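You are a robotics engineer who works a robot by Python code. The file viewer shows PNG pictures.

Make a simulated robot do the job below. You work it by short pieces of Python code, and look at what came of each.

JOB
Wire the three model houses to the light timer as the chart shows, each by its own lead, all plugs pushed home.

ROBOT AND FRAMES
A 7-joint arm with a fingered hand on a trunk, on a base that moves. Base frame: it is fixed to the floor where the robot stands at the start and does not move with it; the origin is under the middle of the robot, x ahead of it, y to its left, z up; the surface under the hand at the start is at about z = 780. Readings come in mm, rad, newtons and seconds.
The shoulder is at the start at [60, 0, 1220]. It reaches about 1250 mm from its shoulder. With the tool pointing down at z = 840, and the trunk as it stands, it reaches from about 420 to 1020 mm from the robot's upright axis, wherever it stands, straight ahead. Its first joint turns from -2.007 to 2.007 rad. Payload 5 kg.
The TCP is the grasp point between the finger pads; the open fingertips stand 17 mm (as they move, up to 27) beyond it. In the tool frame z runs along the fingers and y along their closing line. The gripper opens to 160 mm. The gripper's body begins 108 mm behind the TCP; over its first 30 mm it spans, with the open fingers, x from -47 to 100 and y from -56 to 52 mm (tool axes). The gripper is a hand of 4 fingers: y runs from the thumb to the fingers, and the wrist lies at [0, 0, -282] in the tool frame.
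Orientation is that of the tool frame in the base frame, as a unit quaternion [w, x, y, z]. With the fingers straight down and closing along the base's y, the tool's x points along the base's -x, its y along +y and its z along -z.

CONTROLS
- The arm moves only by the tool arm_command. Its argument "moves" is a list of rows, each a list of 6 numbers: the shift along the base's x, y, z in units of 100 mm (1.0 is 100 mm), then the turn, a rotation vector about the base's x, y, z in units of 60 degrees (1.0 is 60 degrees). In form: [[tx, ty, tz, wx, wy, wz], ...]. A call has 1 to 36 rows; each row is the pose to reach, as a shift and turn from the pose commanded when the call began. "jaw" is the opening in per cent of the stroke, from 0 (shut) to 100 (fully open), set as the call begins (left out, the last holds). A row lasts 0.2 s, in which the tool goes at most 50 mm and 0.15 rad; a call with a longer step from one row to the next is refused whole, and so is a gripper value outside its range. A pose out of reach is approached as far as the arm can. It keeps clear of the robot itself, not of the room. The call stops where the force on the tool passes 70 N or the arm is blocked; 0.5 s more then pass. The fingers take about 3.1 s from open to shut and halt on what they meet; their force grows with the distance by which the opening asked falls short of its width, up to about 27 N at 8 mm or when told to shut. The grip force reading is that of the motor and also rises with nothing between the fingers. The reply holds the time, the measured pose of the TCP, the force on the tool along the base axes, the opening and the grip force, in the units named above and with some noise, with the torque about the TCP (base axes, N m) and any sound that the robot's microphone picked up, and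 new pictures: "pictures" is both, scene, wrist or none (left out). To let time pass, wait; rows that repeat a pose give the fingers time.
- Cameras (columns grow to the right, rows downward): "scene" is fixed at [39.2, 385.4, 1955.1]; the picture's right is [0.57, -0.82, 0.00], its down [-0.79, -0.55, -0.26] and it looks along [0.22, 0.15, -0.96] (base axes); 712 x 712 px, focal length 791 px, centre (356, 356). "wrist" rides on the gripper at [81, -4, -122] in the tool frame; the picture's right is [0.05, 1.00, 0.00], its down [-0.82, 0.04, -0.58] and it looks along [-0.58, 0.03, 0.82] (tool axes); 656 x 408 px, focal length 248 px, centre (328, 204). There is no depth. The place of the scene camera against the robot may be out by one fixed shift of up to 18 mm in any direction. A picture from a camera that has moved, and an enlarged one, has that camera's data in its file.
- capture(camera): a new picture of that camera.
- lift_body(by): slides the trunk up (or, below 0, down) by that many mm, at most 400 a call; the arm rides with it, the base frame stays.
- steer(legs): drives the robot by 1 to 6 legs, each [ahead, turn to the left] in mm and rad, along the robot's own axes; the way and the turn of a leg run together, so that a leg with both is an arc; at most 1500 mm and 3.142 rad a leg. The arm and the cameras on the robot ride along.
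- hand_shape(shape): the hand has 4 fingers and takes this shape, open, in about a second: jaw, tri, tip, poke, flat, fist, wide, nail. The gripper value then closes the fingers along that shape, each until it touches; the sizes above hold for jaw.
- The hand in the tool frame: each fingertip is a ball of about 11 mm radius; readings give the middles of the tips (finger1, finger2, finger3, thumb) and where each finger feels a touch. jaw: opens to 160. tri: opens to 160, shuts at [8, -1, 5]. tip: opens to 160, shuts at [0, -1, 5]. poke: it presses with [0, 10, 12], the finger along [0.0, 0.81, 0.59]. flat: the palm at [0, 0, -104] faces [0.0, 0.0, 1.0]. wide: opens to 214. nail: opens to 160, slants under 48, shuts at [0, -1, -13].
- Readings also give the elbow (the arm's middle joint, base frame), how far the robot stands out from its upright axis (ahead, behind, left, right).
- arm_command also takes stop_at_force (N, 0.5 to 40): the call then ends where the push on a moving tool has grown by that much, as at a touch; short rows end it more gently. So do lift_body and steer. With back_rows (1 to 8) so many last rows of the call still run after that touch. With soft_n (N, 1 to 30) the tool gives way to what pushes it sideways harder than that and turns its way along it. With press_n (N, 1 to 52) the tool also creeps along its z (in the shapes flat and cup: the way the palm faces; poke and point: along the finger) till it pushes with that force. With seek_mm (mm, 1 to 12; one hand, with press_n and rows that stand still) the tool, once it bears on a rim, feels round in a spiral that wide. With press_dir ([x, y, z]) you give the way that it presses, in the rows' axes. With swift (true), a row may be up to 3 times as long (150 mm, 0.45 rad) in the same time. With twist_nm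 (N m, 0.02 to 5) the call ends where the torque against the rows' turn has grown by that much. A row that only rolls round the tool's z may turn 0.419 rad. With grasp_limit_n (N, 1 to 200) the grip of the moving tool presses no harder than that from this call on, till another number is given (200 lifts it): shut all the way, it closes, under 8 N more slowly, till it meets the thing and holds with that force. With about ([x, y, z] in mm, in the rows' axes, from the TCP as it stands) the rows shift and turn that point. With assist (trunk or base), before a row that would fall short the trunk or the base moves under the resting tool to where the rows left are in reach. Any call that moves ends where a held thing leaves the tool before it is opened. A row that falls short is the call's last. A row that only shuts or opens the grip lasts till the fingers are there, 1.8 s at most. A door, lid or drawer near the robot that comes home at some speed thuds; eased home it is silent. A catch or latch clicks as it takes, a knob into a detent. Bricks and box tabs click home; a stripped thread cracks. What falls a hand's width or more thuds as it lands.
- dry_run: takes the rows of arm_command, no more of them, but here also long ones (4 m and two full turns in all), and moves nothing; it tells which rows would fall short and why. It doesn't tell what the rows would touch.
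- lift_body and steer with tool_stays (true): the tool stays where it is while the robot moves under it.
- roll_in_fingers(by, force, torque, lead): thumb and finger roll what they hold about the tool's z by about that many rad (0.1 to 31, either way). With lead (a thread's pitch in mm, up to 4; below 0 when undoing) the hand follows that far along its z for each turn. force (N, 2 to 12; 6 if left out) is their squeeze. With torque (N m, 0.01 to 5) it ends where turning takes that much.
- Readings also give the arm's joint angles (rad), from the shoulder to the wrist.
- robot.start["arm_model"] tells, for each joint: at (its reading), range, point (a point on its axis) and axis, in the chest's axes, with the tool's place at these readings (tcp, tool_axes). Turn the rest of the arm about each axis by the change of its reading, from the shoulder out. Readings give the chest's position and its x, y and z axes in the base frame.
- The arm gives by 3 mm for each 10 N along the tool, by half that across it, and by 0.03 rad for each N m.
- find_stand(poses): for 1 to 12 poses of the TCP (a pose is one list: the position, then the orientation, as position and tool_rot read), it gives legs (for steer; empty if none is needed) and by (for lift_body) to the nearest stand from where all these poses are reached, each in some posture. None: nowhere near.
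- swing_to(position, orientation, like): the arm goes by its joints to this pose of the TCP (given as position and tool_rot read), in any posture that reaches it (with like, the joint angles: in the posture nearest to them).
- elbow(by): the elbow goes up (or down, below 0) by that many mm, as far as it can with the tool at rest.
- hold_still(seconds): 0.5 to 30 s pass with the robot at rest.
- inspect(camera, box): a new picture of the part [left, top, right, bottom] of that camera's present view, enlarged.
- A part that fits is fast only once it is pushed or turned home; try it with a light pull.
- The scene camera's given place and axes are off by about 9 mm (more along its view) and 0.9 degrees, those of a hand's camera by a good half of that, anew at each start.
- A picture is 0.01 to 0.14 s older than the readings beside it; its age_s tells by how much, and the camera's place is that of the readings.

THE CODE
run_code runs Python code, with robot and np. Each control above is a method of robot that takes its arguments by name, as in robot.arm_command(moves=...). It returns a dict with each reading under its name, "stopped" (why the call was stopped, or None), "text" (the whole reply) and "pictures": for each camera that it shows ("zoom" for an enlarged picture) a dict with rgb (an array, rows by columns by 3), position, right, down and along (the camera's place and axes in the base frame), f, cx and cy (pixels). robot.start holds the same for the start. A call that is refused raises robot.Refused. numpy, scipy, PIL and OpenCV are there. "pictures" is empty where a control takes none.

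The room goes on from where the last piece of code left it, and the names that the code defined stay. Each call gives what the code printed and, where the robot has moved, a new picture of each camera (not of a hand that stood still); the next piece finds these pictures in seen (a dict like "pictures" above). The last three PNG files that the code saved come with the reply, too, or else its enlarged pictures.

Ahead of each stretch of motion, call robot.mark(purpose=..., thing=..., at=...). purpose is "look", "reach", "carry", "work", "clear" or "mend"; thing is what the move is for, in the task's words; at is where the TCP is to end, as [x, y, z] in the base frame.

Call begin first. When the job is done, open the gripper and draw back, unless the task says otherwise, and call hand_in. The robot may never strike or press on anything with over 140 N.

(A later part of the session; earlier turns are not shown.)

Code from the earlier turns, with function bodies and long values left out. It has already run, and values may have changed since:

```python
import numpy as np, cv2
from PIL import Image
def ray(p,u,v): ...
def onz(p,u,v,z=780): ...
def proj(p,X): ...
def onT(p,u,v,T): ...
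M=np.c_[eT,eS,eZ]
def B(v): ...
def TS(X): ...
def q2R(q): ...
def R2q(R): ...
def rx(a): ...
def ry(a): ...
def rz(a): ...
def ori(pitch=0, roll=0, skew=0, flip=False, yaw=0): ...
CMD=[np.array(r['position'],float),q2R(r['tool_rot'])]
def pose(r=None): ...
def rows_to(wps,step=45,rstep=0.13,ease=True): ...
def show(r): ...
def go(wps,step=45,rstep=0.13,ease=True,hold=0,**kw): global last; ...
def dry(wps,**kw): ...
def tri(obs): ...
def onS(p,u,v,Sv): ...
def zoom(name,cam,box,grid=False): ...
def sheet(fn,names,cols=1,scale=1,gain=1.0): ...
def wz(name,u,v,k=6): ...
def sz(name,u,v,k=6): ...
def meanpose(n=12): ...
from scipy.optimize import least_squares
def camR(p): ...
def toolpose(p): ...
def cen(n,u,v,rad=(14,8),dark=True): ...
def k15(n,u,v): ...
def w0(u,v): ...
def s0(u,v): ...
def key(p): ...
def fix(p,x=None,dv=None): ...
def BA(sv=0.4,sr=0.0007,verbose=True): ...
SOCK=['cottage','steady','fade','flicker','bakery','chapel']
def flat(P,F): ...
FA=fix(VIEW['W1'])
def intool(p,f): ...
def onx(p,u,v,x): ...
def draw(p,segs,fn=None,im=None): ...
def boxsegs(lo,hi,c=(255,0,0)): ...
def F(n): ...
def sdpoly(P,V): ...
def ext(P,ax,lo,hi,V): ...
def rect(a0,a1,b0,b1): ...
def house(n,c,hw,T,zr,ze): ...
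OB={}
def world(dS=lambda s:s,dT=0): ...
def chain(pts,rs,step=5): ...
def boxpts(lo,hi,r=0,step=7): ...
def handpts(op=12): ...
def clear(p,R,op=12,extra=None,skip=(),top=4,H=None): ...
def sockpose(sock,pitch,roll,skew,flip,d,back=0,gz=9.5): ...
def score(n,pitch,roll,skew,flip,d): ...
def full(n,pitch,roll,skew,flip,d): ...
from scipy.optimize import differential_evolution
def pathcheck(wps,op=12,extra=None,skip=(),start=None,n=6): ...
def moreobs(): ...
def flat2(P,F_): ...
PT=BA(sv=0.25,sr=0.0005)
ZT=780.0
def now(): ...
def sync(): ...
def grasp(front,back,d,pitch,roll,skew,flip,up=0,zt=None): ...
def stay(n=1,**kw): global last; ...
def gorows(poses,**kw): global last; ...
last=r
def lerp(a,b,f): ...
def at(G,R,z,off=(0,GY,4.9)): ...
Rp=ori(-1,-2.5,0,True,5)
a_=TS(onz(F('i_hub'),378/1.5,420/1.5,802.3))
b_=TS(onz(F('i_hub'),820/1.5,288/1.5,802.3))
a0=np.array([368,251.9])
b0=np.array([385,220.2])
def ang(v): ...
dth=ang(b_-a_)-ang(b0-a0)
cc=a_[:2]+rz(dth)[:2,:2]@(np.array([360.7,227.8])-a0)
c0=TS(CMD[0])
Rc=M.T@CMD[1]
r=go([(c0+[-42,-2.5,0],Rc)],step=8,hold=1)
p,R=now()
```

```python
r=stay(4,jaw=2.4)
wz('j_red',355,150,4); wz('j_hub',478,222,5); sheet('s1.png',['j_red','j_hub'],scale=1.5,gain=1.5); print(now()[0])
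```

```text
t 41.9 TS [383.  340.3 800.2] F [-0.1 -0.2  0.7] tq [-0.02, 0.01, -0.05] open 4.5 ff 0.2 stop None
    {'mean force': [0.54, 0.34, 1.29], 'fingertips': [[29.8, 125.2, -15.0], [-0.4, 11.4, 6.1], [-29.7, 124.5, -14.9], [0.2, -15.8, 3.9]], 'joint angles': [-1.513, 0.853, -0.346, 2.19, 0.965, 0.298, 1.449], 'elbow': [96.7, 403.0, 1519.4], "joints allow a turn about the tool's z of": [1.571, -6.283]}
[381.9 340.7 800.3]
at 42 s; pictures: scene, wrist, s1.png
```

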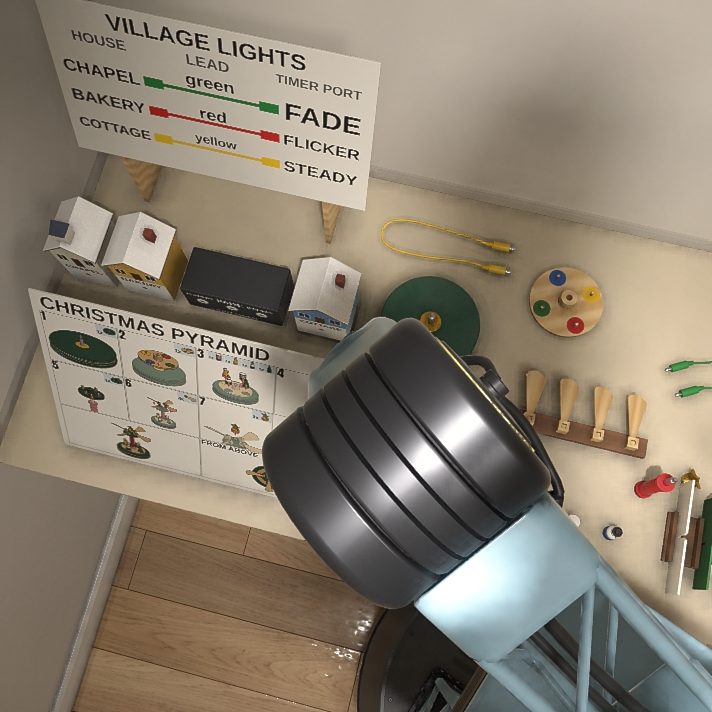

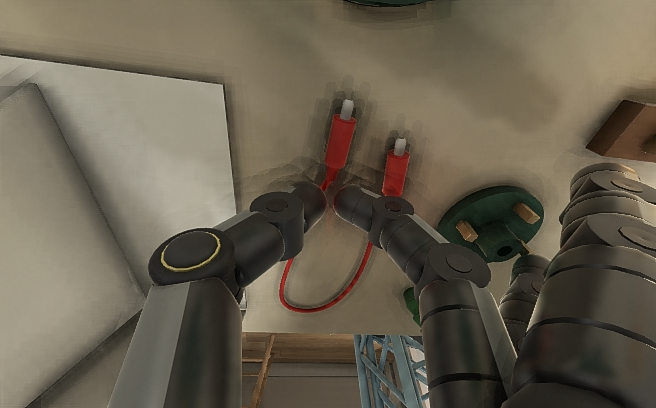

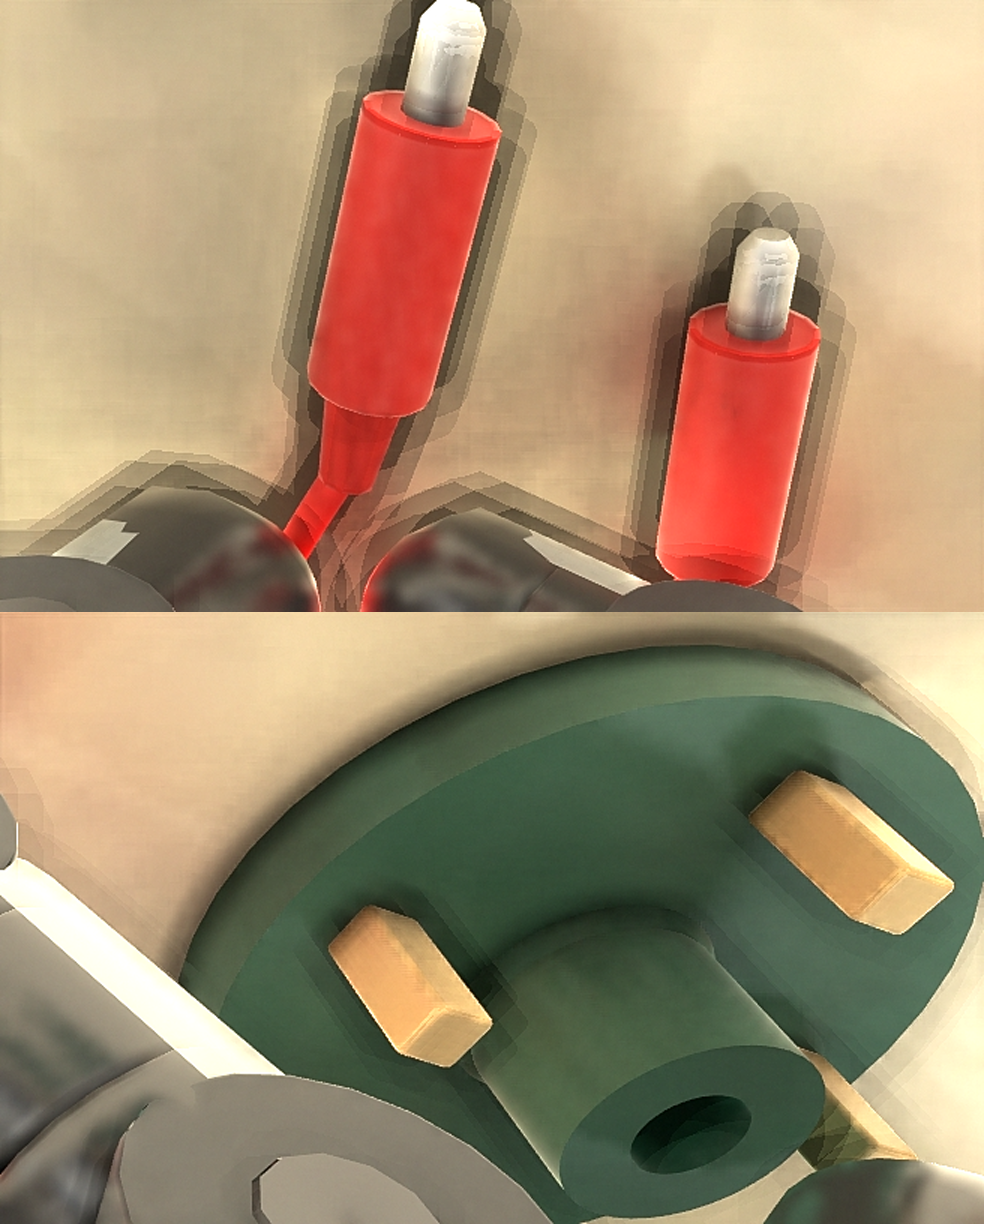

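```python
print('hub',TS(onz(F('j_hub'),691/1.5,522/1.5,805.2)))
f=F('j_red'); fr=TS(onz(f,432/1.5,117/1.5,786)); bk=TS(onz(f,369/1.5,388/1.5,786)); print(fr,bk,ang(fr-bk),'B',TS(onz(f,756/1.5,331/1.5,786)))
p,R=sync()
robot.mark(purpose='work',thing='plug of the red lead',at=B([421,344,802]).round().tolist())
ps=[(at((T_,S_),Rp,z_),Rp) for T_,S_,z_ in((384,339.5,801.5),(389,338.8,801.5),(395,338.8,801.5),(402,339.5,801.5),(409,341,801.5),(415,342.5,801.5),(420,343.8,801.5),(422,344.3,801.5),(422,344.3,803),(423,344.3,812),(428,344,828),(434,344,840),(436,344,843))]
print(pathcheck(ps[3:],5,skip=('table',)))
r=gorows(ps); print(now()[0])
wz('k_red',330,130,4); sheet('s1.png',['k_red'],scale=1.5,gain=1.3)
```

```text
hub [363.2 224.6 805.2]
[428.5 339.8 786. ] [402.9 341.2 786. ] -3.1641312281967378 B [412.9 306.4 786. ]
true-cmd [ 0.8 -1.2 -1.7] [0.12, 0.11, 0.05]
[(1.9, 'palm', 'placard', np.float64(0.33)), (3.7, 'f3', 'hub', np.float64(0.5)), (3.7, 'f3', 'hub', np.float64(0.5)), (3.9, 'f3', 'hub', np.float64(0.5)), (4.6, 'f3', 'hub', np.float64(0.5)), (5.6, 'f3', 'hub', np.float64(0.5)), (10.7, 'f3', 'hub', np.float64(0.5)), (16.7, 'link6', 'placard', np.float64(0.5)), (17.8, 'palm', 'placard', np.float64(1.0)), (18.0, 'palm', 'placard', np.float64(0.5))]
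t 45.0 TS [434.  344.7 843.2] F [0.  0.3 0.5] tq [-0.04, -0.01, 0.0] open 3.6 ff 0.2 stop None
    {'fingertips': [[29.8, 125.2, -15.0], [-0.4, 11.4, 6.1], [-29.7, 124.5, -14.9], [0.2, -14.1, 3.9]], 'joint angles': [-1.557, 0.826, -0.496, 2.119, 0.867, 0.454, 1.497], 'elbow': [86.4, 389.3, 1530.9], "joints allow a turn about the tool's z of": [1.396, -6.283]}
[434.8 344.8 844.4]
at 45 s; pictures: scene, wrist, s1.png
```

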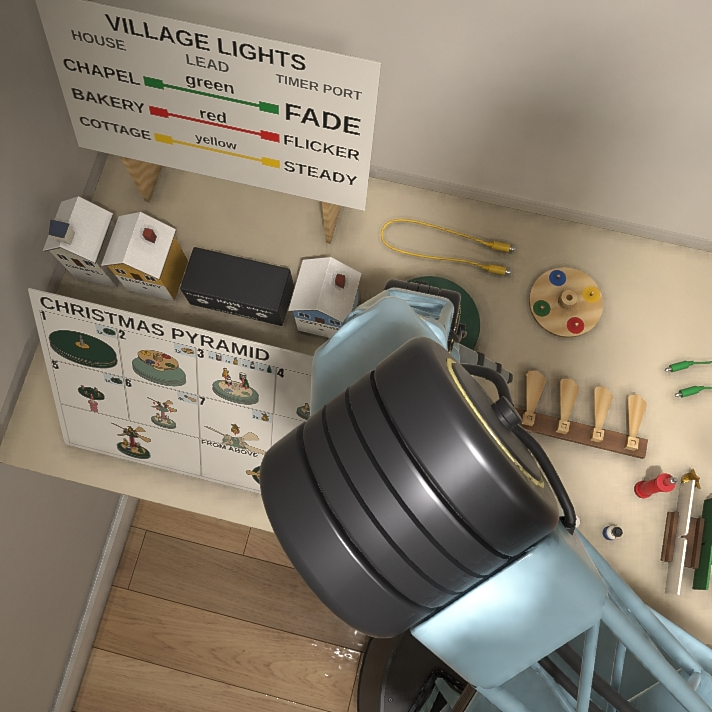

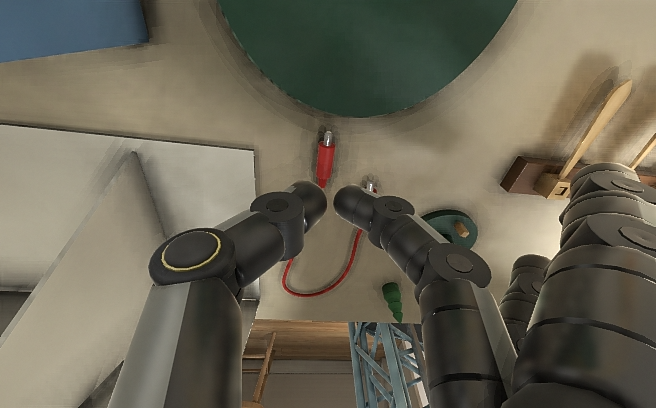

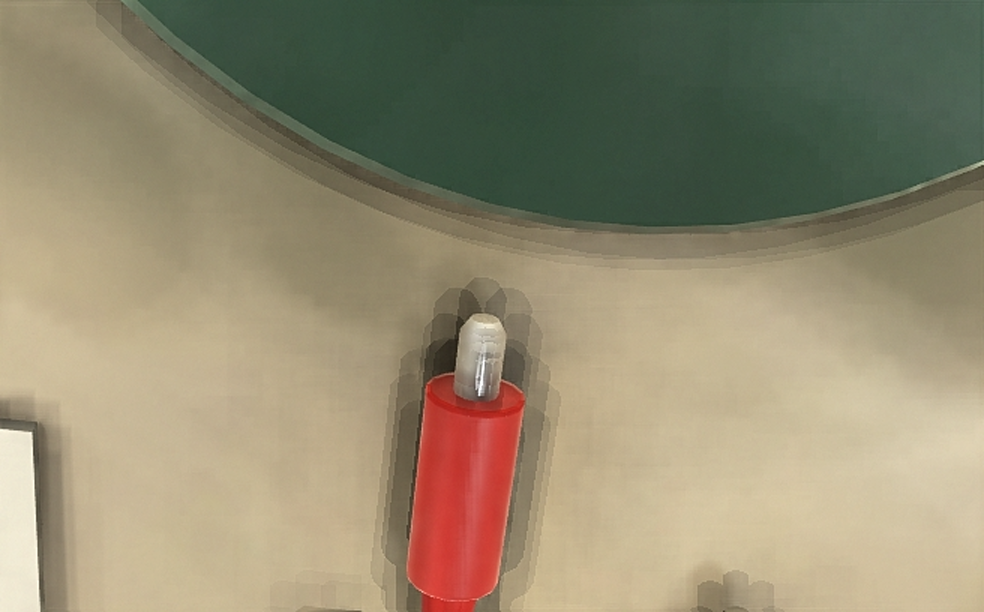

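```python
f=F('k_red'); fr=TS(onz(f,476/1.5,396/1.5,786)); bk=TS(onz(f,452/1.5,579/1.5,786)); print(fr,bk,ang(fr-bk))
# rim of the disc from several views
def circ(P):
    P=np.array(P)[:,:2]; s=least_squares(lambda x:np.hypot(*(P-x[:2]).T)-x[2],[549,341,74]); return s.x,np.abs(s.fun).max()
for z in (798,801,804):
    P1=[TS(onz(f,u/1.5,v/1.5,z)) for u,v in((125,0),(200,72),(320,150),(450,200),(600,226),(700,226),(850,200),(983,160))]
    P2=[TS(onz(F('s_pin'),u,v,z)) for u,v in((65,375),(360,92),(145,170),(560,165),(100,500),(360,660))]
    print(z,circ(P1),circ(P2))
print('gold',TS(tri([(F('s_pin'),359,366),(F('a_pin'),215,667-408)])[0]))
r=robot.hand_shape(shape='nail'); last=r; show(r)
```

```text
[447.9 346.4 786. ] [422.5 346.1 786. ] 0.6100872564667458
798 (array([549.8, 340.5,  76.8]), np.float64(0.4388415625781903)) (array([551.3, 339.9,  74.6]), np.float64(0.9633564983397633))
801 (array([549.2, 340.9,  75.4]), np.float64(0.43048530869691604)) (array([550.3, 339.9,  74.4]), np.float64(0.9608155615559895))
804 (array([548.6, 341.4,  73.9]), np.float64(0.42212906598128086)) (array([549.3, 339.9,  74.2]), np.float64(0.9582743757579237))
gold [549.1 341.  806.9]
t 45.9 TS [433.8 344.3 843.3] F [ 0.9 -0.9 -0.4] tq [0.02, -0.02, -0.03] open 160.1 ff 0.1 stop None
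    {'fingertips': [[29.8, 125.2, -15.0], [-0.3, 89.0, 7.5], [-29.7, 124.5, -14.9], [0.3, -88.2, 5.9]], 'joint angles': [-1.557, 0.826, -0.496, 2.119, 0.867, 0.454, 1.497], 'elbow': [86.4, 389.3, 1530.9]}
at 46 s; pictures: scene, wrist
```

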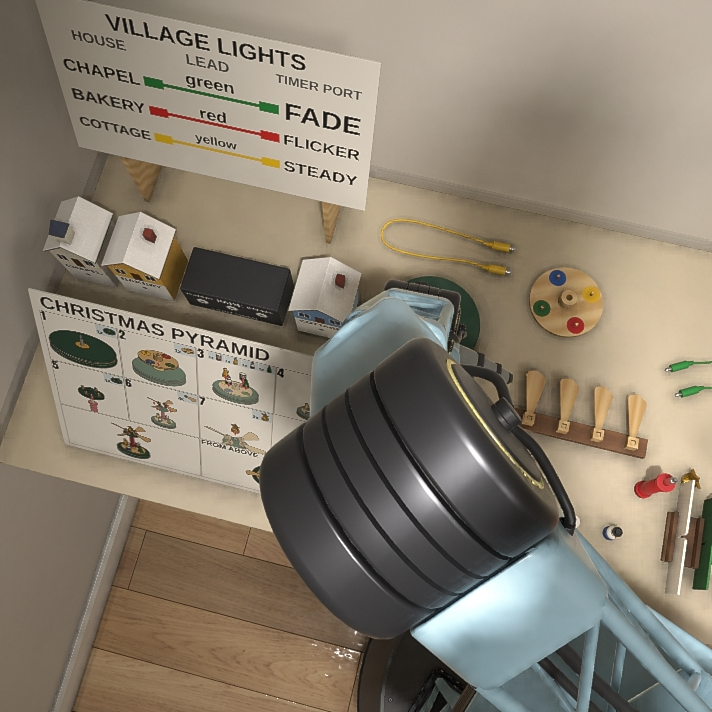

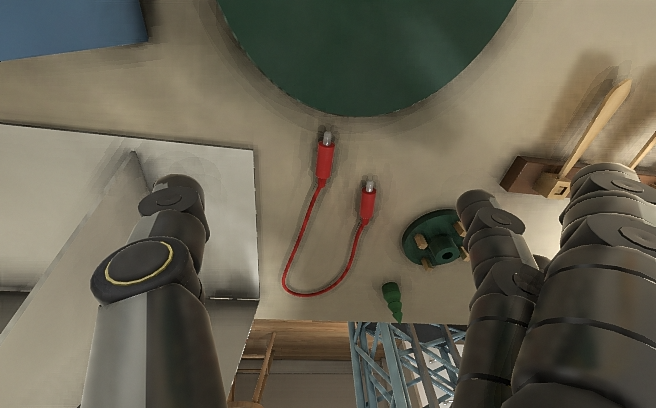

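```python
p,R=sync()
def nailpose(front,back,d,yaw=None,flip=True,up=4,zt=None,roll=0):
    front=np.array(front,float); u=front-np.array(back,float); u[2]=0; u/=np.linalg.norm(u)
    R=ori(0,roll,0,flip,ang(u) if yaw is None else yaw); q=front-d*u-R@np.array([0,-1.0,-7]); q[2]=(ZT if zt is None else zt)+0.5+up
    return q,R
pn,Rn=nailpose(fr,bk,21,yaw=17); print(pn)
ps=[lerp((p,R),(pn+[0,0,42],Rn),f) for f in np.linspace(0,1,14)[1:]]+[(pn+[0,0,z],Rn) for z in (36,26,16,10,10)]
robot.mark(purpose='reach',thing='first plug of the red lead',at=B(pn).round().tolist())
r=gorows(ps,jaw=14)
p,R=sync(); r=go([(pn,Rn)],step=5,hold=1); print(now()[0]-pn)
wz('l_tips',330,195,3); sheet('s1.png',['l_tips'],scale=1.5,gain=1.4)
```

```text
true-cmd [-1.5  1.1  1.5] [0.05, 0.04, -0.02]
[427.2 345.2 784.5]
t 49.9 TS [429.3 344.1 791.3] F [ 0.   0.1 -0.3] tq [0.02, -0.02, 0.01] open 22.2 ff 0.0 stop None
    {'fingertips': [[29.8, 125.2, -15.0], [-0.4, 21.1, -11.8], [-30.5, 124.2, -14.1], [0.1, -23.5, -14.7]], 'joint angles': [-1.375, 0.869, -0.274, 2.128, 0.913, 0.269, 1.211], 'elbow': [151.9, 400.5, 1511.7], "joints allow a turn about the tool's z of": [2.094, -6.109]}
true-cmd [ 2.6 -0.6 -1.5] [-0.13, 0.21, 0.01]
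t 50.6 TS [424.9 344.6 784. ] F [ 0.  -0.4  0.4] tq [-0.02, 0.01, 0.01] open 22.0 ff 0.0 stop None
    {'fingertips': [[29.8, 125.2, -15.0], [0.6, 23.0, -10.8], [-30.5, 124.2, -14.1], [0.1, -23.5, -14.7]], 'joint angles': [-1.36, 0.878, -0.248, 2.133, 0.929, 0.236, 1.197], 'elbow': [155.9, 398.8, 1507.2], "joints allow a turn about the tool's z of": [2.094, -6.283]}
[-1.6 -0.3 -0.5]
at 51 s; pictures: scene, wrist, s1.png
```

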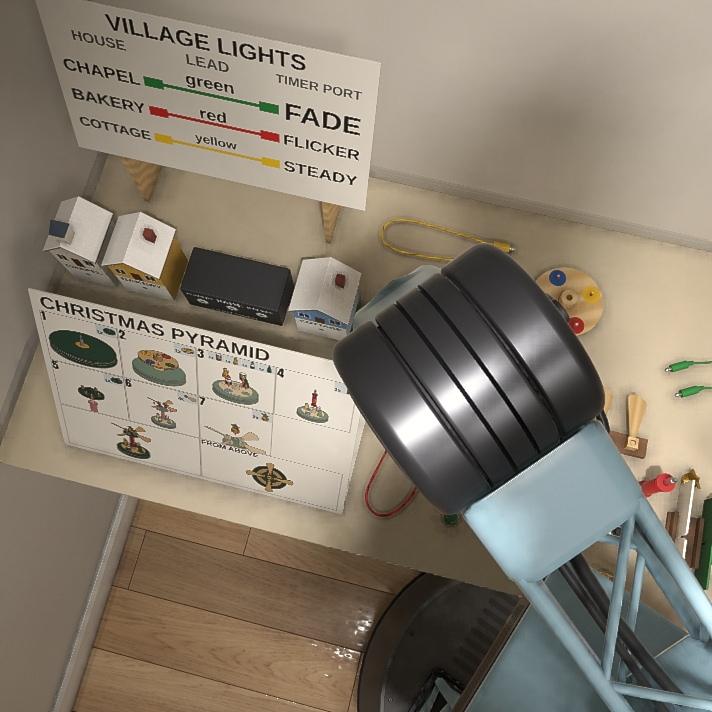

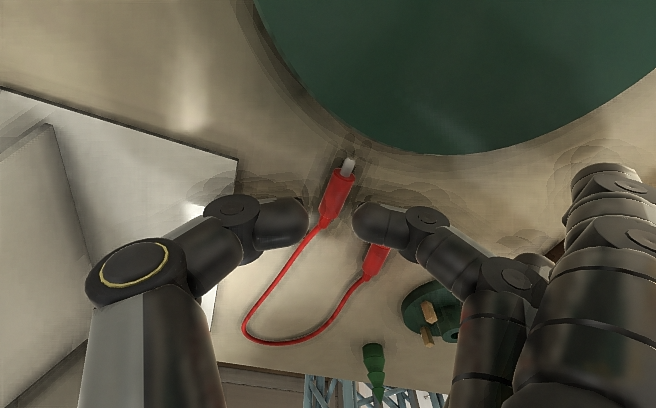

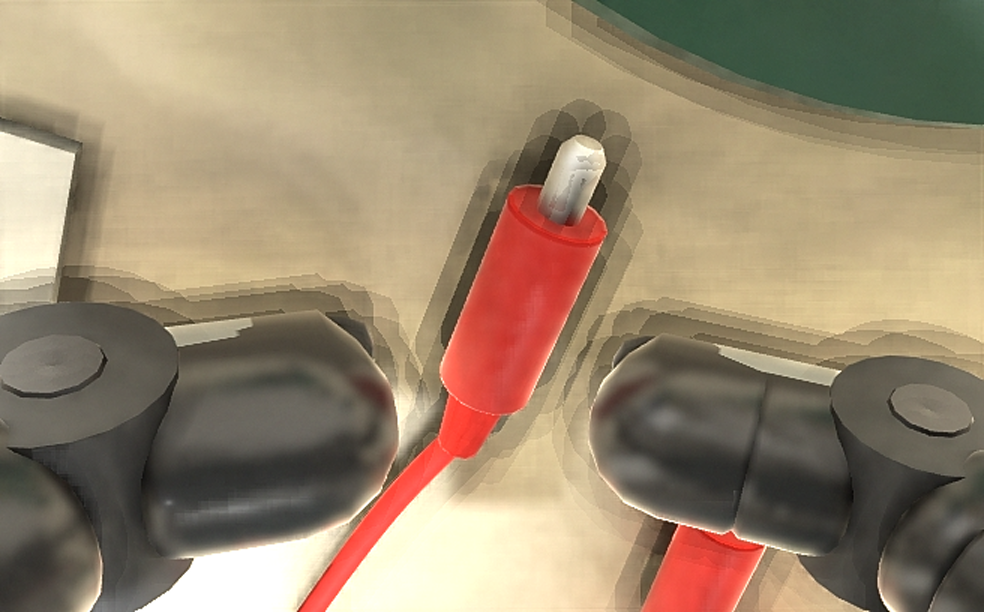

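```python
p,R=sync()
r=gorows([(p+[1.8,0.3,-2],R)]*4,press_n=3); print(now()[0])
if all(t is None for t in r.get('touch',[None])[0:4:2]):
    r=stay(1,jaw=0,grasp_limit_n=5,press_n=3); print(now()[0])
wz('l_tips2',330,195,3); sheet('s1.png',['l_tips2'],scale=1.5,gain=1.4)
```

```text
true-cmd [-1.6 -0.3 -0.5] [0.05, -0.23, -0.06]
t 51.6 TS [428.4 345.1 778.8] F [ 0.1 -0.3  1.6] tq [0.02, -0.02, 0.0] open 22.1 ff 0.0 stop None
    {'mean force': [0.17, 0.2, 0.1], 'fingertips': [[29.8, 125.2, -15.0], [0.0, 21.7, -12.3], [-30.5, 124.2, -14.1], [0.1, -23.5, -14.7]], 'touch': [None, [-2.1, 18.1, -0.9], None, [0.3, -24.1, -1.2]], 'joint angles': [-1.349, 0.888, -0.239, 2.124, 0.93, 0.23, 1.192], 'elbow': [160.4, 403.8, 1504.2], "joints allow a turn about the tool's z of": [2.094, -6.283]}
[428.5 345.6 779.2]
t 52.7 TS [428.3 344.6 778.4] F [-0.3 -1.4  2.3] tq [-0.19, -0.02, 0.03] open 8.5 ff 4.7 stop None
    {'fingertips': [[29.8, 123.4, -13.9], [0.1, 12.9, -11.4], [-29.7, 120.8, -11.6], [0.5, -18.0, -13.1]], 'touch': [None, [1.9, 5.3, -9.3], [-30.0, 119.6, -2.6], [-2.1, -9.1, -8.9]], 'joint angles': [-1.347, 0.888, -0.237, 2.124, 0.932, 0.227, 1.19], 'elbow': [158.8, 400.2, 1503.2], "joints allow a turn about the tool's z of": [2.094, -6.283]}
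[428.4 344.3 780.8]
at 53 s; pictures: scene, wrist, s1.png
```

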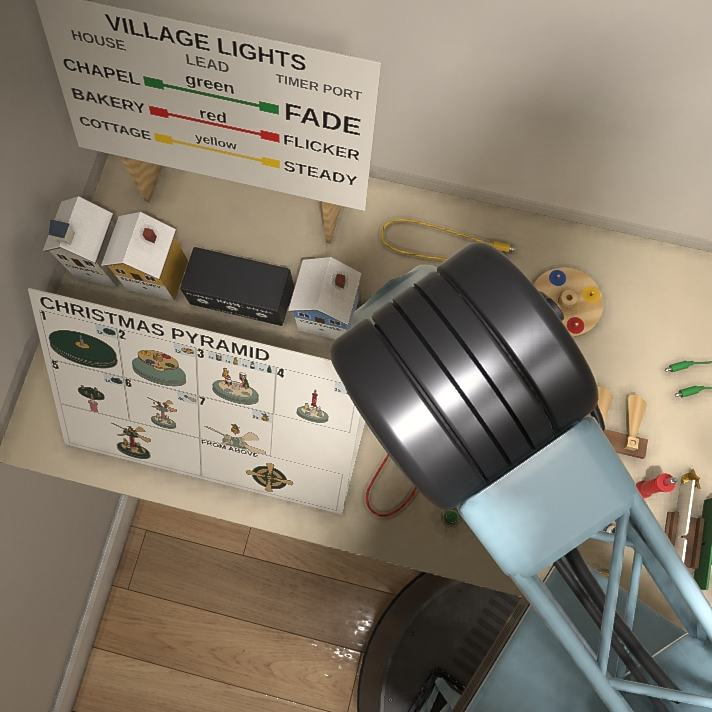

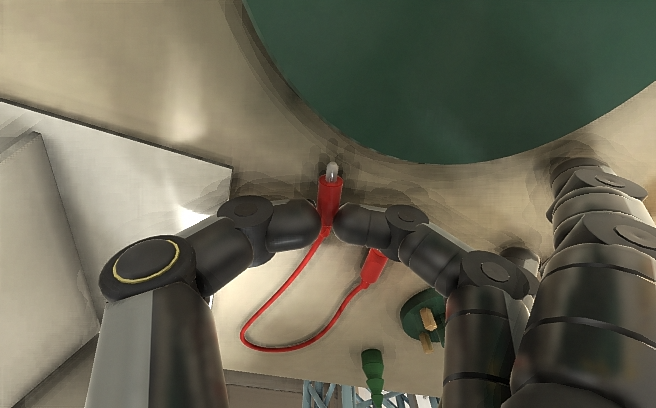

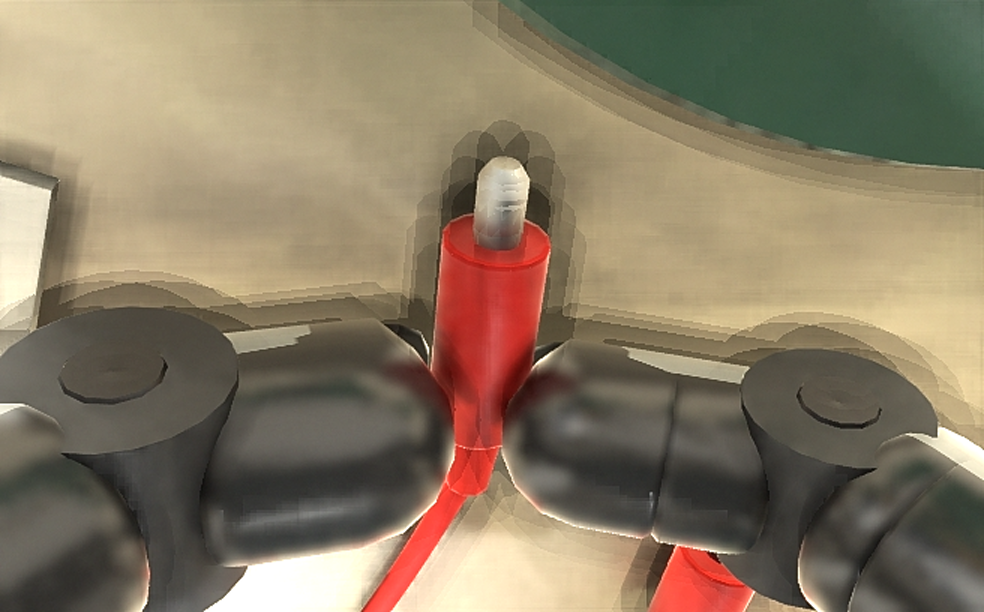

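```python
p,R=sync()
robot.mark(purpose='carry',thing='first plug of the red lead',at=B(p+[0,0,36]).round().tolist())
r=gorows([(p+[0,0,z],R) for z in (4,12,20,28,35,35,35)]); print(now()[0])
wz('m_plug',330,190,6); sheet('s1.png',['m_plug'],scale=1.5,gain=1.4)
```

```text
true-cmd [-1.4  0.2  1.1] [-0.53, -0.14, -0.06]
t 54.6 TS [427.7 344.6 812.1] F [-0.6  0.4  0. ] tq [0.01, -0.01, 0.0] open 3.8 ff 5.0 stop None
    {'mean force': [-0.36, -0.27, 0.09], 'fingertips': [[29.9, 100.0, 1.7], [-0.2, 10.9, -12.7], [-29.8, 107.8, -1.3], [0.0, -16.2, -13.6]], 'touch': [None, [2.0, 3.4, -5.6], None, [0.8, -7.5, -4.0]], 'joint angles': [-1.407, 0.829, -0.309, 2.147, 0.894, 0.29, 1.237], 'elbow': [136.9, 388.6, 1526.7], "joints allow a turn about the tool's z of": [2.094, -6.109]}
[427.4 345.4 814.5]
at 55 s; pictures: scene, wrist, s1.png
```

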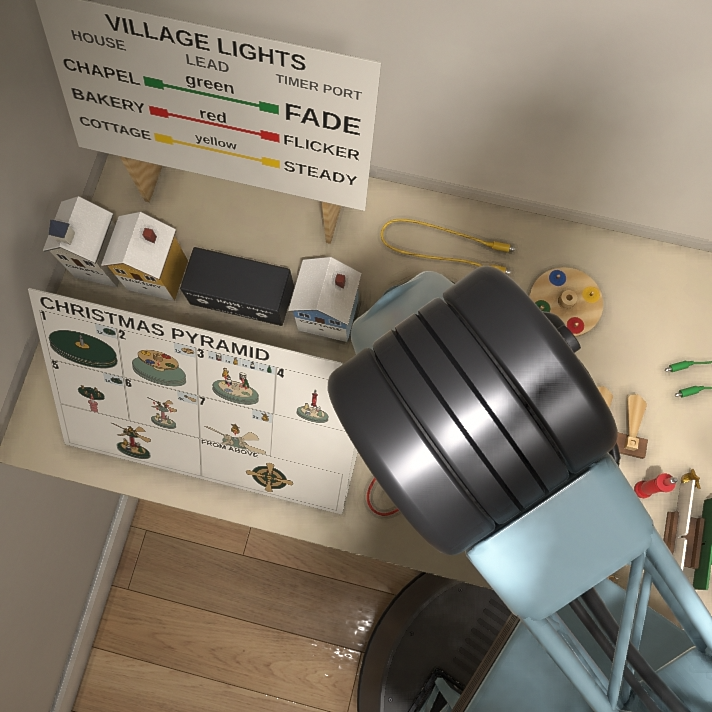

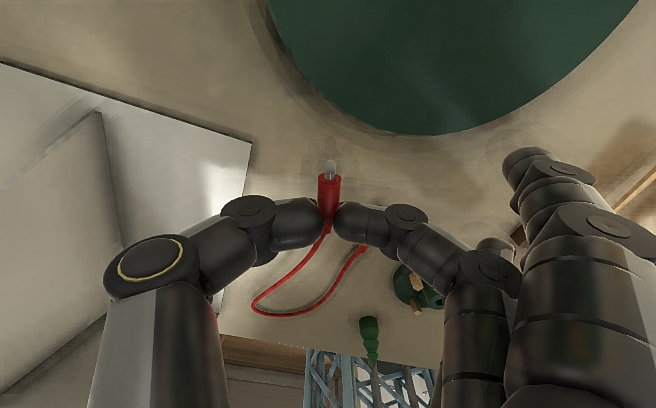

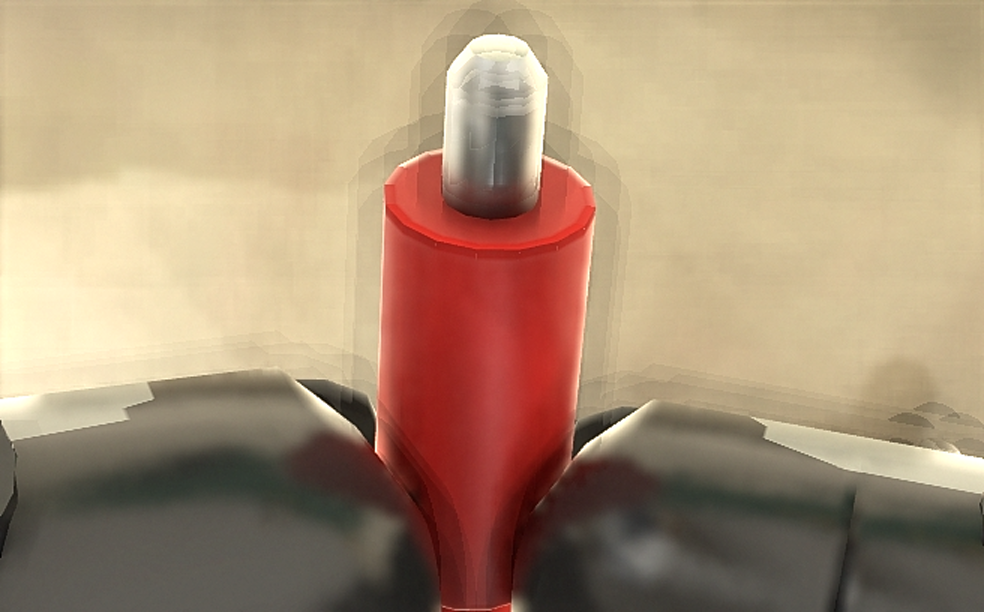

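```python
def cmask(rgb,col):
    im=cv2.GaussianBlur(rgb.astype(np.float32),(0,0),0.7); r_,g_,b_=im[...,0],im[...,1],im[...,2]; s=r_+g_+b_+1e-3
    if col=='red': return (r_-g_)/s, 0.24
    if col=='green': return (g_-r_)/s, 0.10
    return (g_-b_)/s+0.3*(r_-b_)/s, 0.30
def plugpts(x):
    c=x[:3]; a_=np.array([np.cos(x[3])*np.cos(x[4]),np.sin(x[3])*np.cos(x[4]),np.sin(x[4])]); e1=np.cross(a_,[0,0,1.]); e1/=np.linalg.norm(e1); e2=np.cross(a_,e1)
    return c,a_,e1,e2
def projN(p,X):
    r_=X-p['position']; z=r_@p['along']; return np.c_[p['cx']+p['f']*(r_@p['right'])/z,p['cy']+p['f']*(r_@p['down'])/z]
ANG=np.linspace(0,2*np.pi,72,endpoint=False); RB=6.0
def ring(x,d,r_):
    c,a_,e1,e2=plugpts(x); return c+d*a_+r_*(np.outer(np.cos(ANG),e1)+np.outer(np.sin(ANG),e2))
def hull(P): return cv2.convexHull(P.astype(np.float32))[:,0,:].astype(float)
def fitplug(name,col,front,tip,rear=None,x0=None,frame='tool',fn=None,k=1.5,vmax=None,zfix=None,sgn=1):
    f=F(name); p=intool(f,f) if frame=='tool' else dict(f,position=TS(f['position']),right=TS(f['right']),down=TS(f['down']),along=TS(f['along']))
    rgb=f['rgb']; front=np.array(front)/k; tip=np.array(tip)/k
    def r0(x):
        c,a_,_,_=plugpts(x); o=list(proj(p,c)-front)+list(proj(p,c+9*a_)-tip)
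        if rear is not None: o+=list(proj(p,c-26*a_)-np.array(rear)/k)
        return np.array(o)
    x0=np.array(x0 if x0 is not None else [20*sgn,-1,0,0 if sgn>0 else np.pi,0.],float)
    x=least_squares(lambda x:np.r_[r0(x),(x[2]-x0[2])*3,(x[4]-x0[4])*30],x0).x
    val,thr=cmask(rgb,col); lum=cv2.GaussianBlur(rgb.astype(np.float32),(0,0),0.7).mean(2)
    from scipy.ndimage import map_coordinates as mc
    for it in range(3):
        Hh=hull(projN(p,np.vstack([ring(x,-0.4,RB),ring(x,-25.6,RB)]))); Hp=hull(projN(p,np.vstack([ring(x,0,3.2),ring(x,9,3.2)])))
        ctr=Hh.mean(0); E=[]; w=14 if it==0 else 6
        for a_,b_ in zip(Hh,np.roll(Hh,-1,0)):
            L=np.linalg.norm(b_-a_); n=np.array([b_[1]-a_[1],a_[0]-b_[0]])/max(L,1e-9); n*=np.sign(n@(a_-ctr))
            for t in np.arange(0,L,4):
                q=a_+(b_-a_)*t/max(L,1e-9)
                if sdpoly(q[None],Hp)[0]<4 or not(w<q[0]<rgb.shape[1]-w and w<q[1]<rgb.shape[0]-w) or (vmax and q[1]>vmax/k): continue
                s=np.arange(-w,w+.1,.25); Q=q+np.outer(s,n); v=mc(val,[Q[:,1]-.5,Q[:,0]-.5],order=1); lo=mc(lum,[Q[:,1]-.5,Q[:,0]-.5],order=1)
                vi,vo=v[:6].mean(),v[-6:].mean()
                if vi<thr or vo>thr or vi-vo<0.1 or lo[-6:].mean()<45: continue
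                i=np.argmax(v<(vi+vo)/2); E.append(Q[i])
        E=np.array(E)
        def rs(x):
            Hh=hull(projN(p,np.vstack([ring(x,-0.4,RB),ring(x,-25.6,RB)])))
            o=np.r_[sdpoly(E,Hh)/0.7*min(1,np.sqrt(60/len(E))),r0(x)/1.2]
            return o if zfix is None else np.r_[o,(x[2]-zfix)*20,x[4]*500]
        s=least_squares(rs,x,loss='soft_l1',x_scale=[1,1,1,.03,.03],diff_step=None,jac=lambda x:np.array([(rs(x+h)-rs(x-h))/(2*h.sum()) for h in np.diag([.05,.05,.05,.002,.002])]).T); x=s.x
    c,a_,_,_=plugpts(x)
    print(name,'front',c.round(2).tolist(),'yaw',round(np.degrees(x[3]),1),'pitch',round(np.degrees(x[4]),1),'tip',(c+9*a_).round(2).tolist(),'n',len(E),'rms',round(float(np.sqrt(np.mean(s.fun[:len(E)]**2))),2),'pick',r0(x).round(1).tolist())
    if fn:
        im=cv2.resize(np.clip(rgb*1.3,0,255).astype(np.uint8),None,fx=k,fy=k,interpolation=cv2.INTER_CUBIC)
        for d,r_ in((0,5.6),(-26,5.6),(9,1.7),(7.3,2.75),(0,2.75),(-36,2.8)): cv2.polylines(im,[np.round((projN(p,ring(x,d,r_))*k-.5)*8).astype(np.int32)],True,(0,255,255),1,cv2.LINE_AA,3)
        for q in E: cv2.circle(im,tuple(np.round(q*k).astype(int)),1,(0,0,255),-1)
        Image.fromarray(im).save(fn)
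    return c,a_,x
o=fitplug('c_red','red',(756,173),(744,51),(792,487),x0=[409,310,786,0.2,0],frame='table',fn='s1.png')
o=fitplug('l_tips2','red',(497,240),(504,165),x0=[20,-1,-7,0,0],vmax=380,fn='s2.png')
o=fitplug('m_plug','red',(491,198),(499,46),x0=[20,-1,-7,0,0],vmax=460,fn='s3.png')
```

```text
c_red front [408.1, 309.99, 780.41] yaw 11.4 pitch -3.5 tip [416.91, 311.76, 779.87] n 133 rms 0.91 pick [0.1, -1.8, -0.1, 0.7, -2.2, -3.1]
l_tips2 front [19.82, -1.26, -1.83] yaw 1.4 pitch -7.6 tip [28.74, -1.03, -3.02] n 57 rms 0.94 pick [-0.4, -1.7, -0.5, 4.3]
m_plug front [19.91, -1.84, 0.76] yaw 0.7 pitch 1.8 tip [28.91, -1.74, 1.05] n 105 rms 0.74 pick [-0.4, -5.0, 1.2, 0.9]
at 55 s; pictures: s1.png, s2.png, s3.png
```

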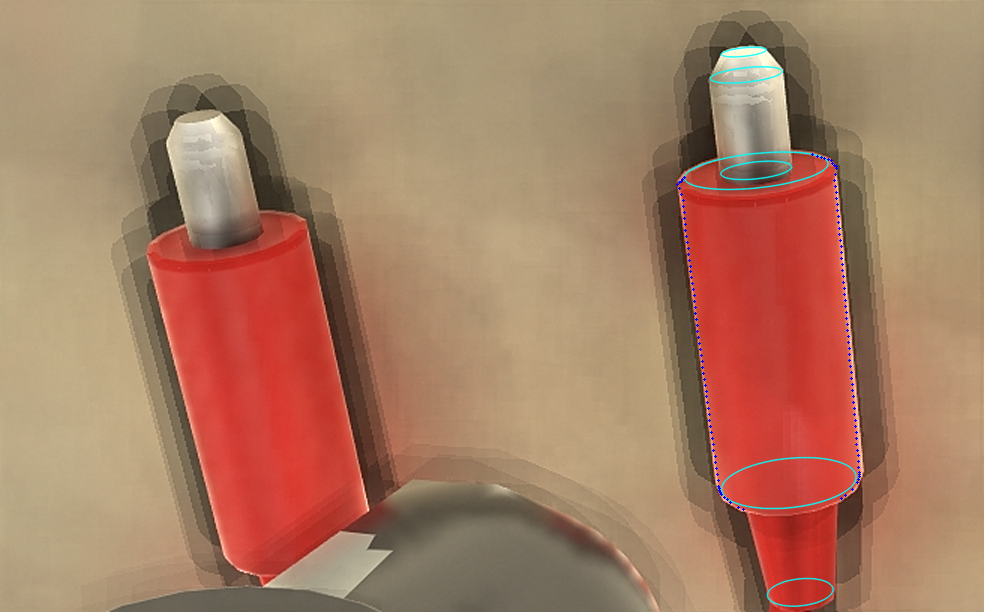

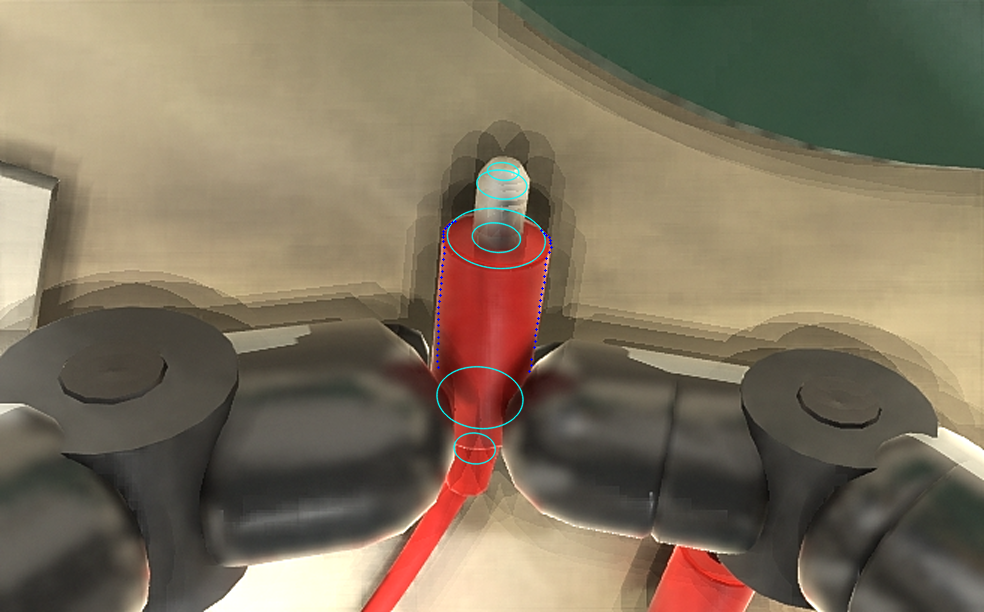

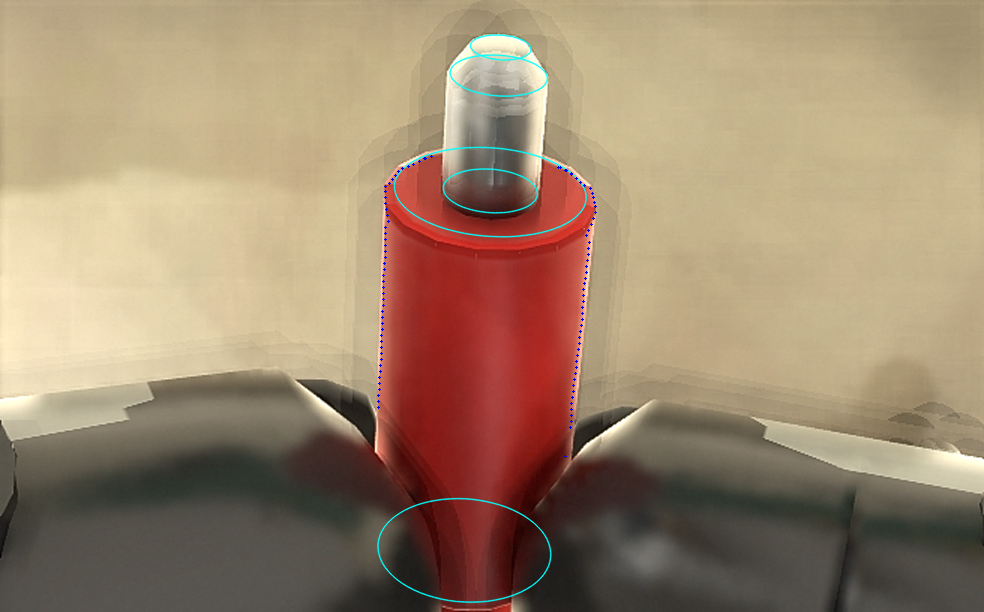

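```python
Wt=intool(FA,FA)
for n,(u,v,x) in dict(thDIP=(248,209,13),thPIP=(150,260,16),f2DIP=(404,214,12),f2PIP=(493,272,13),f1DIP=(563,171,42),f1PIP=(600,226,43)).items(): print(n,onx(Wt,u,v,x))
def idle(x,rot):
    P=np.array([(124.3,-14.3),(104.5,-33),(78,-64),(42,-105)])-[42,-105]; c_,s_=np.cos(np.radians(rot)),np.sin(np.radians(rot))
    P=np.c_[P[:,0]*c_-P[:,1]*s_,P[:,0]*s_+P[:,1]*c_]+[42,-105]
    return chain([(x,y,z) for y,z in P],[10.8,12,12.3,12])
def hand(shape='tip',op=8,rot=11):
    H=handpts(op); e=(op-4)/2
    H['palm']=np.vstack([boxpts([-47,-56,-150],[47,52,-106],3),chain([(0,0,-145),(0,0,-165)],[40,36])])
    if shape=='nail':
        H['f2']=chain([(0,11+e,-12.7),(0,35+e,-16),(0,58+.6*e,-51),(0,42,-104)],[11,12,12.5,12]); H['th']=chain([(0,-16+0-e,-13.6),(0,-41-e,-20),(0,-64-.5*e,-55),(0,-42,-108)],[11.5,13,15,13])
    H['f1']=idle(30.0,rot); H['f3']=idle(-30,rot); return H
SK={n:np.array([PT[n][0]+.3,PT[n][1],816.0]) for n in SOCK}
OB['wall']=(1,933,1200,rect(-500,900,0,2000))
def sockpose(sock,pitch,roll,yaw,flip,d,back=0,gz=5,skew=0):
    R=ori(pitch,roll,skew,flip,yaw); return np.array(sock)-[back,0,0]-rz(yaw)@np.array([d,0,0])-R@np.array([0,-1.5,gz]),R
def sc(n,H,x,flip,d,gz,backs,top=1):
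    return [clear(*sockpose(SK[n],x[0],x[1],x[2],flip,d,bk,gz),H=H,top=top) for bk in backs]
def best(n,shape,flip,d,gz,bd,backs=(0,10.5),it=12):
    H=hand(shape,4)
    s=differential_evolution(lambda x:-min(o[0][0] for o in sc(n,H,x,flip,d,gz,backs)),bd,maxiter=it,popsize=7,seed=1,tol=0,polish=False)
    print(n,shape,'flip' if flip else 'non','d',d,'backs',backs,s.x,-s.fun,sc(n,H,s.x,flip,d,gz,backs,3)); return s.x
for backs in ((0,10.5),(4.5,10.5)):
  for n,flip in (('cottage',1),('steady',0),('fade',1),('flicker',1),('bakery',1),('chapel',1)):
    best(n,'nail',flip,35,-5,[(-5,5),(-25,25),(-5,5)],backs)
```

```text
thDIP [ 13.  -40.  -21.8]
thPIP [ 16.  -63.3 -56.1]
f2DIP [ 12.   32.9 -19.7]
f2PIP [ 13.   56.6 -54.1]
f1DIP [ 42.   85.6 -28.4]
f1PIP [ 43.   67.3 -63.1]
cottage nail flip d 35 backs (0, 10.5) [  4.3 -10.8  -4.8] 2.4 [[(2.4, 'palm', 'cotroof'), (2.9, 'f1', 'cotroof'), (11.8, 'f1', 'cot')], [(2.4, 'link6', 'placard'), (4.7, 'palm', 'cotroof'), (5.4, 'wrist', 'placard')]]
steady nail non d 35 backs (0, 10.5) [ 2.6 10.7  4.8] 0.6 [[(0.6, 'f3', 'timer'), (2.7, 'palm', 'cotroof'), (9.6, 'cam', 'placard')], [(0.6, 'cam', 'placard'), (3.8, 'palm', 'cotroof'), (9.7, 'link6', 'placard')]]
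fade nail flip d 35 backs (0, 10.5) [ -1.4 -22.6  -5. ] 3.1 [[(3.1, 'f1', 'cot'), (3.8, 'palm', 'bakroof'), (4.0, 'f1', 'timer')], [(4.4, 'palm', 'bakroof'), (12.3, 'palm', 'bak'), (12.4, 'f1', 'timer')]]
flicker nail flip d 35 backs (0, 10.5) [ 3.5  4.3 -4.9] 1.8 [[(1.8, 'f1', 'timer'), (6.2, 'f3', 'plate'), (10.5, 'f3', 'table')], [(1.8, 'link6', 'placard'), (6.2, 'f3', 'plate'), (7.2, 'wrist', 'placard')]]
bakery nail flip d 35 backs (0, 10.5) [ 4.8 -7.1 -2.5] -1.9 [[(-1.9, 'palm', 'bakroof'), (-1.3, 'f1', 'timer'), (1.3, 'f1', 'bakroof')], [(0.1, 'link6', 'placard'), (3.4, 'palm', 'bakroof'), (3.9, 'wrist', 'placard')]]
chapel nail flip d 35 backs (0, 10.5) [ 4.2  8.1 -2. ] -5.7 [[(-5.6, 'palm', 'chaproof'), (-2.8, 'f1', 'bakroof'), (-2.7, 'palm', 'tower')], [(-5.7, 'cam', 'tower'), (-3.9, 'cam', 'spire'), (-0.9, 'f3', 'plate')]]
cottage nail flip d 35 backs (4.5, 10.5) [  4.  -16.   -4.9] 3.5 [[(3.5, 'palm', 'cotroof'), (4.6, 'f1', 'cotroof'), (8.2, 'wrist', 'placard')], [(3.8, 'wrist', 'placard'), (4.4, 'link6', 'placard'), (5.4, 'palm', 'cotroof')]]
steady nail non d 35 backs (4.5, 10.5) [-0.5  9.6  4.9] 3.7 [[(3.7, 'f3', 'timer'), (4.0, 'palm', 'cotroof'), (9.3, 'cam', 'placard')], [(4.1, 'cam', 'placard'), (4.3, 'palm', 'cotroof'), (9.7, 'f3', 'timer')]]
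fade nail flip d 35 backs (4.5, 10.5) [  2.7 -17.4  -4.9] 6.7 [[(6.7, 'f1', 'timer'), (7.1, 'f1', 'cot'), (13.1, 'wrist', 'placard')], [(8.2, 'wrist', 'placard'), (10.7, 'link6', 'placard'), (12.3, 'f1', 'timer')]]
flicker nail flip d 35 backs (4.5, 10.5) [ 2.3  2.6 -4.9] 5.7 [[(5.7, 'f1', 'timer'), (10.2, 'f3', 'plate'), (11.2, 'link6', 'placard')], [(5.7, 'link6', 'placard'), (10.2, 'f3', 'plate'), (11.7, 'f1', 'timer')]]
bakery nail flip d 35 backs (4.5, 10.5) [  4.9 -10.   -0.4] -2.2 [[(-2.2, 'palm', 'chaproof'), (-1.8, 'palm', 'bakroof'), (-0.7, 'f1', 'timer')], [(-1.9, 'link6', 'placard'), (1.3, 'wrist', 'placard'), (3.0, 'palm', 'chaproof')]]
chapel nail flip d 35 backs (4.5, 10.5) [3.8 9.9 0.9] -4.6 [[(-4.6, 'palm', 'chaproof'), (-4.1, 'f3', 'plate'), (-3.2, 'f1', 'bak')], [(-4.5, 'cam', 'tower'), (-4.1, 'f3', 'plate'), (-1.3, 'cam', 'spire')]]
at 55 s; pictures: none, as the robot has not moved
```

```python
p,R=sync(); u=R[:,0].copy(); u[2]=0; u/=np.linalg.norm(u)
q=np.array([427.6,345,785.3])+15*u
robot.mark(purpose='carry',thing='first plug of the red lead',at=B(q).round().tolist())
r=gorows([(np.r_[q[:2]-8*u[:2],807],R),(np.r_[q[:2]-2*u[:2],798],R),(np.r_[q[:2],790],R),(q,R),(q,R)]); print(now()[0])
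r=stay(3,jaw=10.5)
wz('n_plug',330,185,4); sheet('s1.png',['n_plug'],scale=1.5,gain=1.4)
```

```text
true-cmd [ 0.4  0.  -0.3] [0.52, -0.05, -0.01]
t 55.7 TS [442.5 349.6 786.7] F [-2.2  0.8  7. ] tq [-0.64, -0.34, -0.12] open 3.1 ff 5.4 stop None
    {'fingertips': [[29.6, 102.1, 0.9], [0.1, 10.2, -10.5], [-29.8, 107.8, -1.3], [0.0, -16.2, -13.6]], 'touch': [[30.0, 101.9, 9.1], [2.8, 3.7, -5.6], [-30.1, 107.3, 8.0], [1.7, -7.4, -3.7]], 'joint angles': [-1.4, 0.892, -0.305, 2.093, 0.895, 0.281, 1.244], 'elbow': [143.5, 406.2, 1501.5], "joints allow a turn about the tool's z of": [2.094, -6.109]}
[441.5 350.5 788.9]
t 58.7 TS [443.  349.6 786.6] F [ 0.3 -0.3 -1. ] tq [-0.04, -0.01, 0.01] open 16.0 ff 0.1 stop None
    {'mean force': [-0.01, 0.03, 0.73], 'fingertips': [[29.4, 125.0, -14.7], [-0.4, 19.2, -10.4], [-29.5, 123.9, -14.8], [-1.0, -21.9, -14.0]], 'joint angles': [-1.419, 0.895, -0.321, 2.091, 0.89, 0.286, 1.258], 'elbow': [137.9, 408.2, 1499.9], "joints allow a turn about the tool's z of": [2.094, -6.109]}
at 59 s; pictures: scene, wrist, s1.png
```

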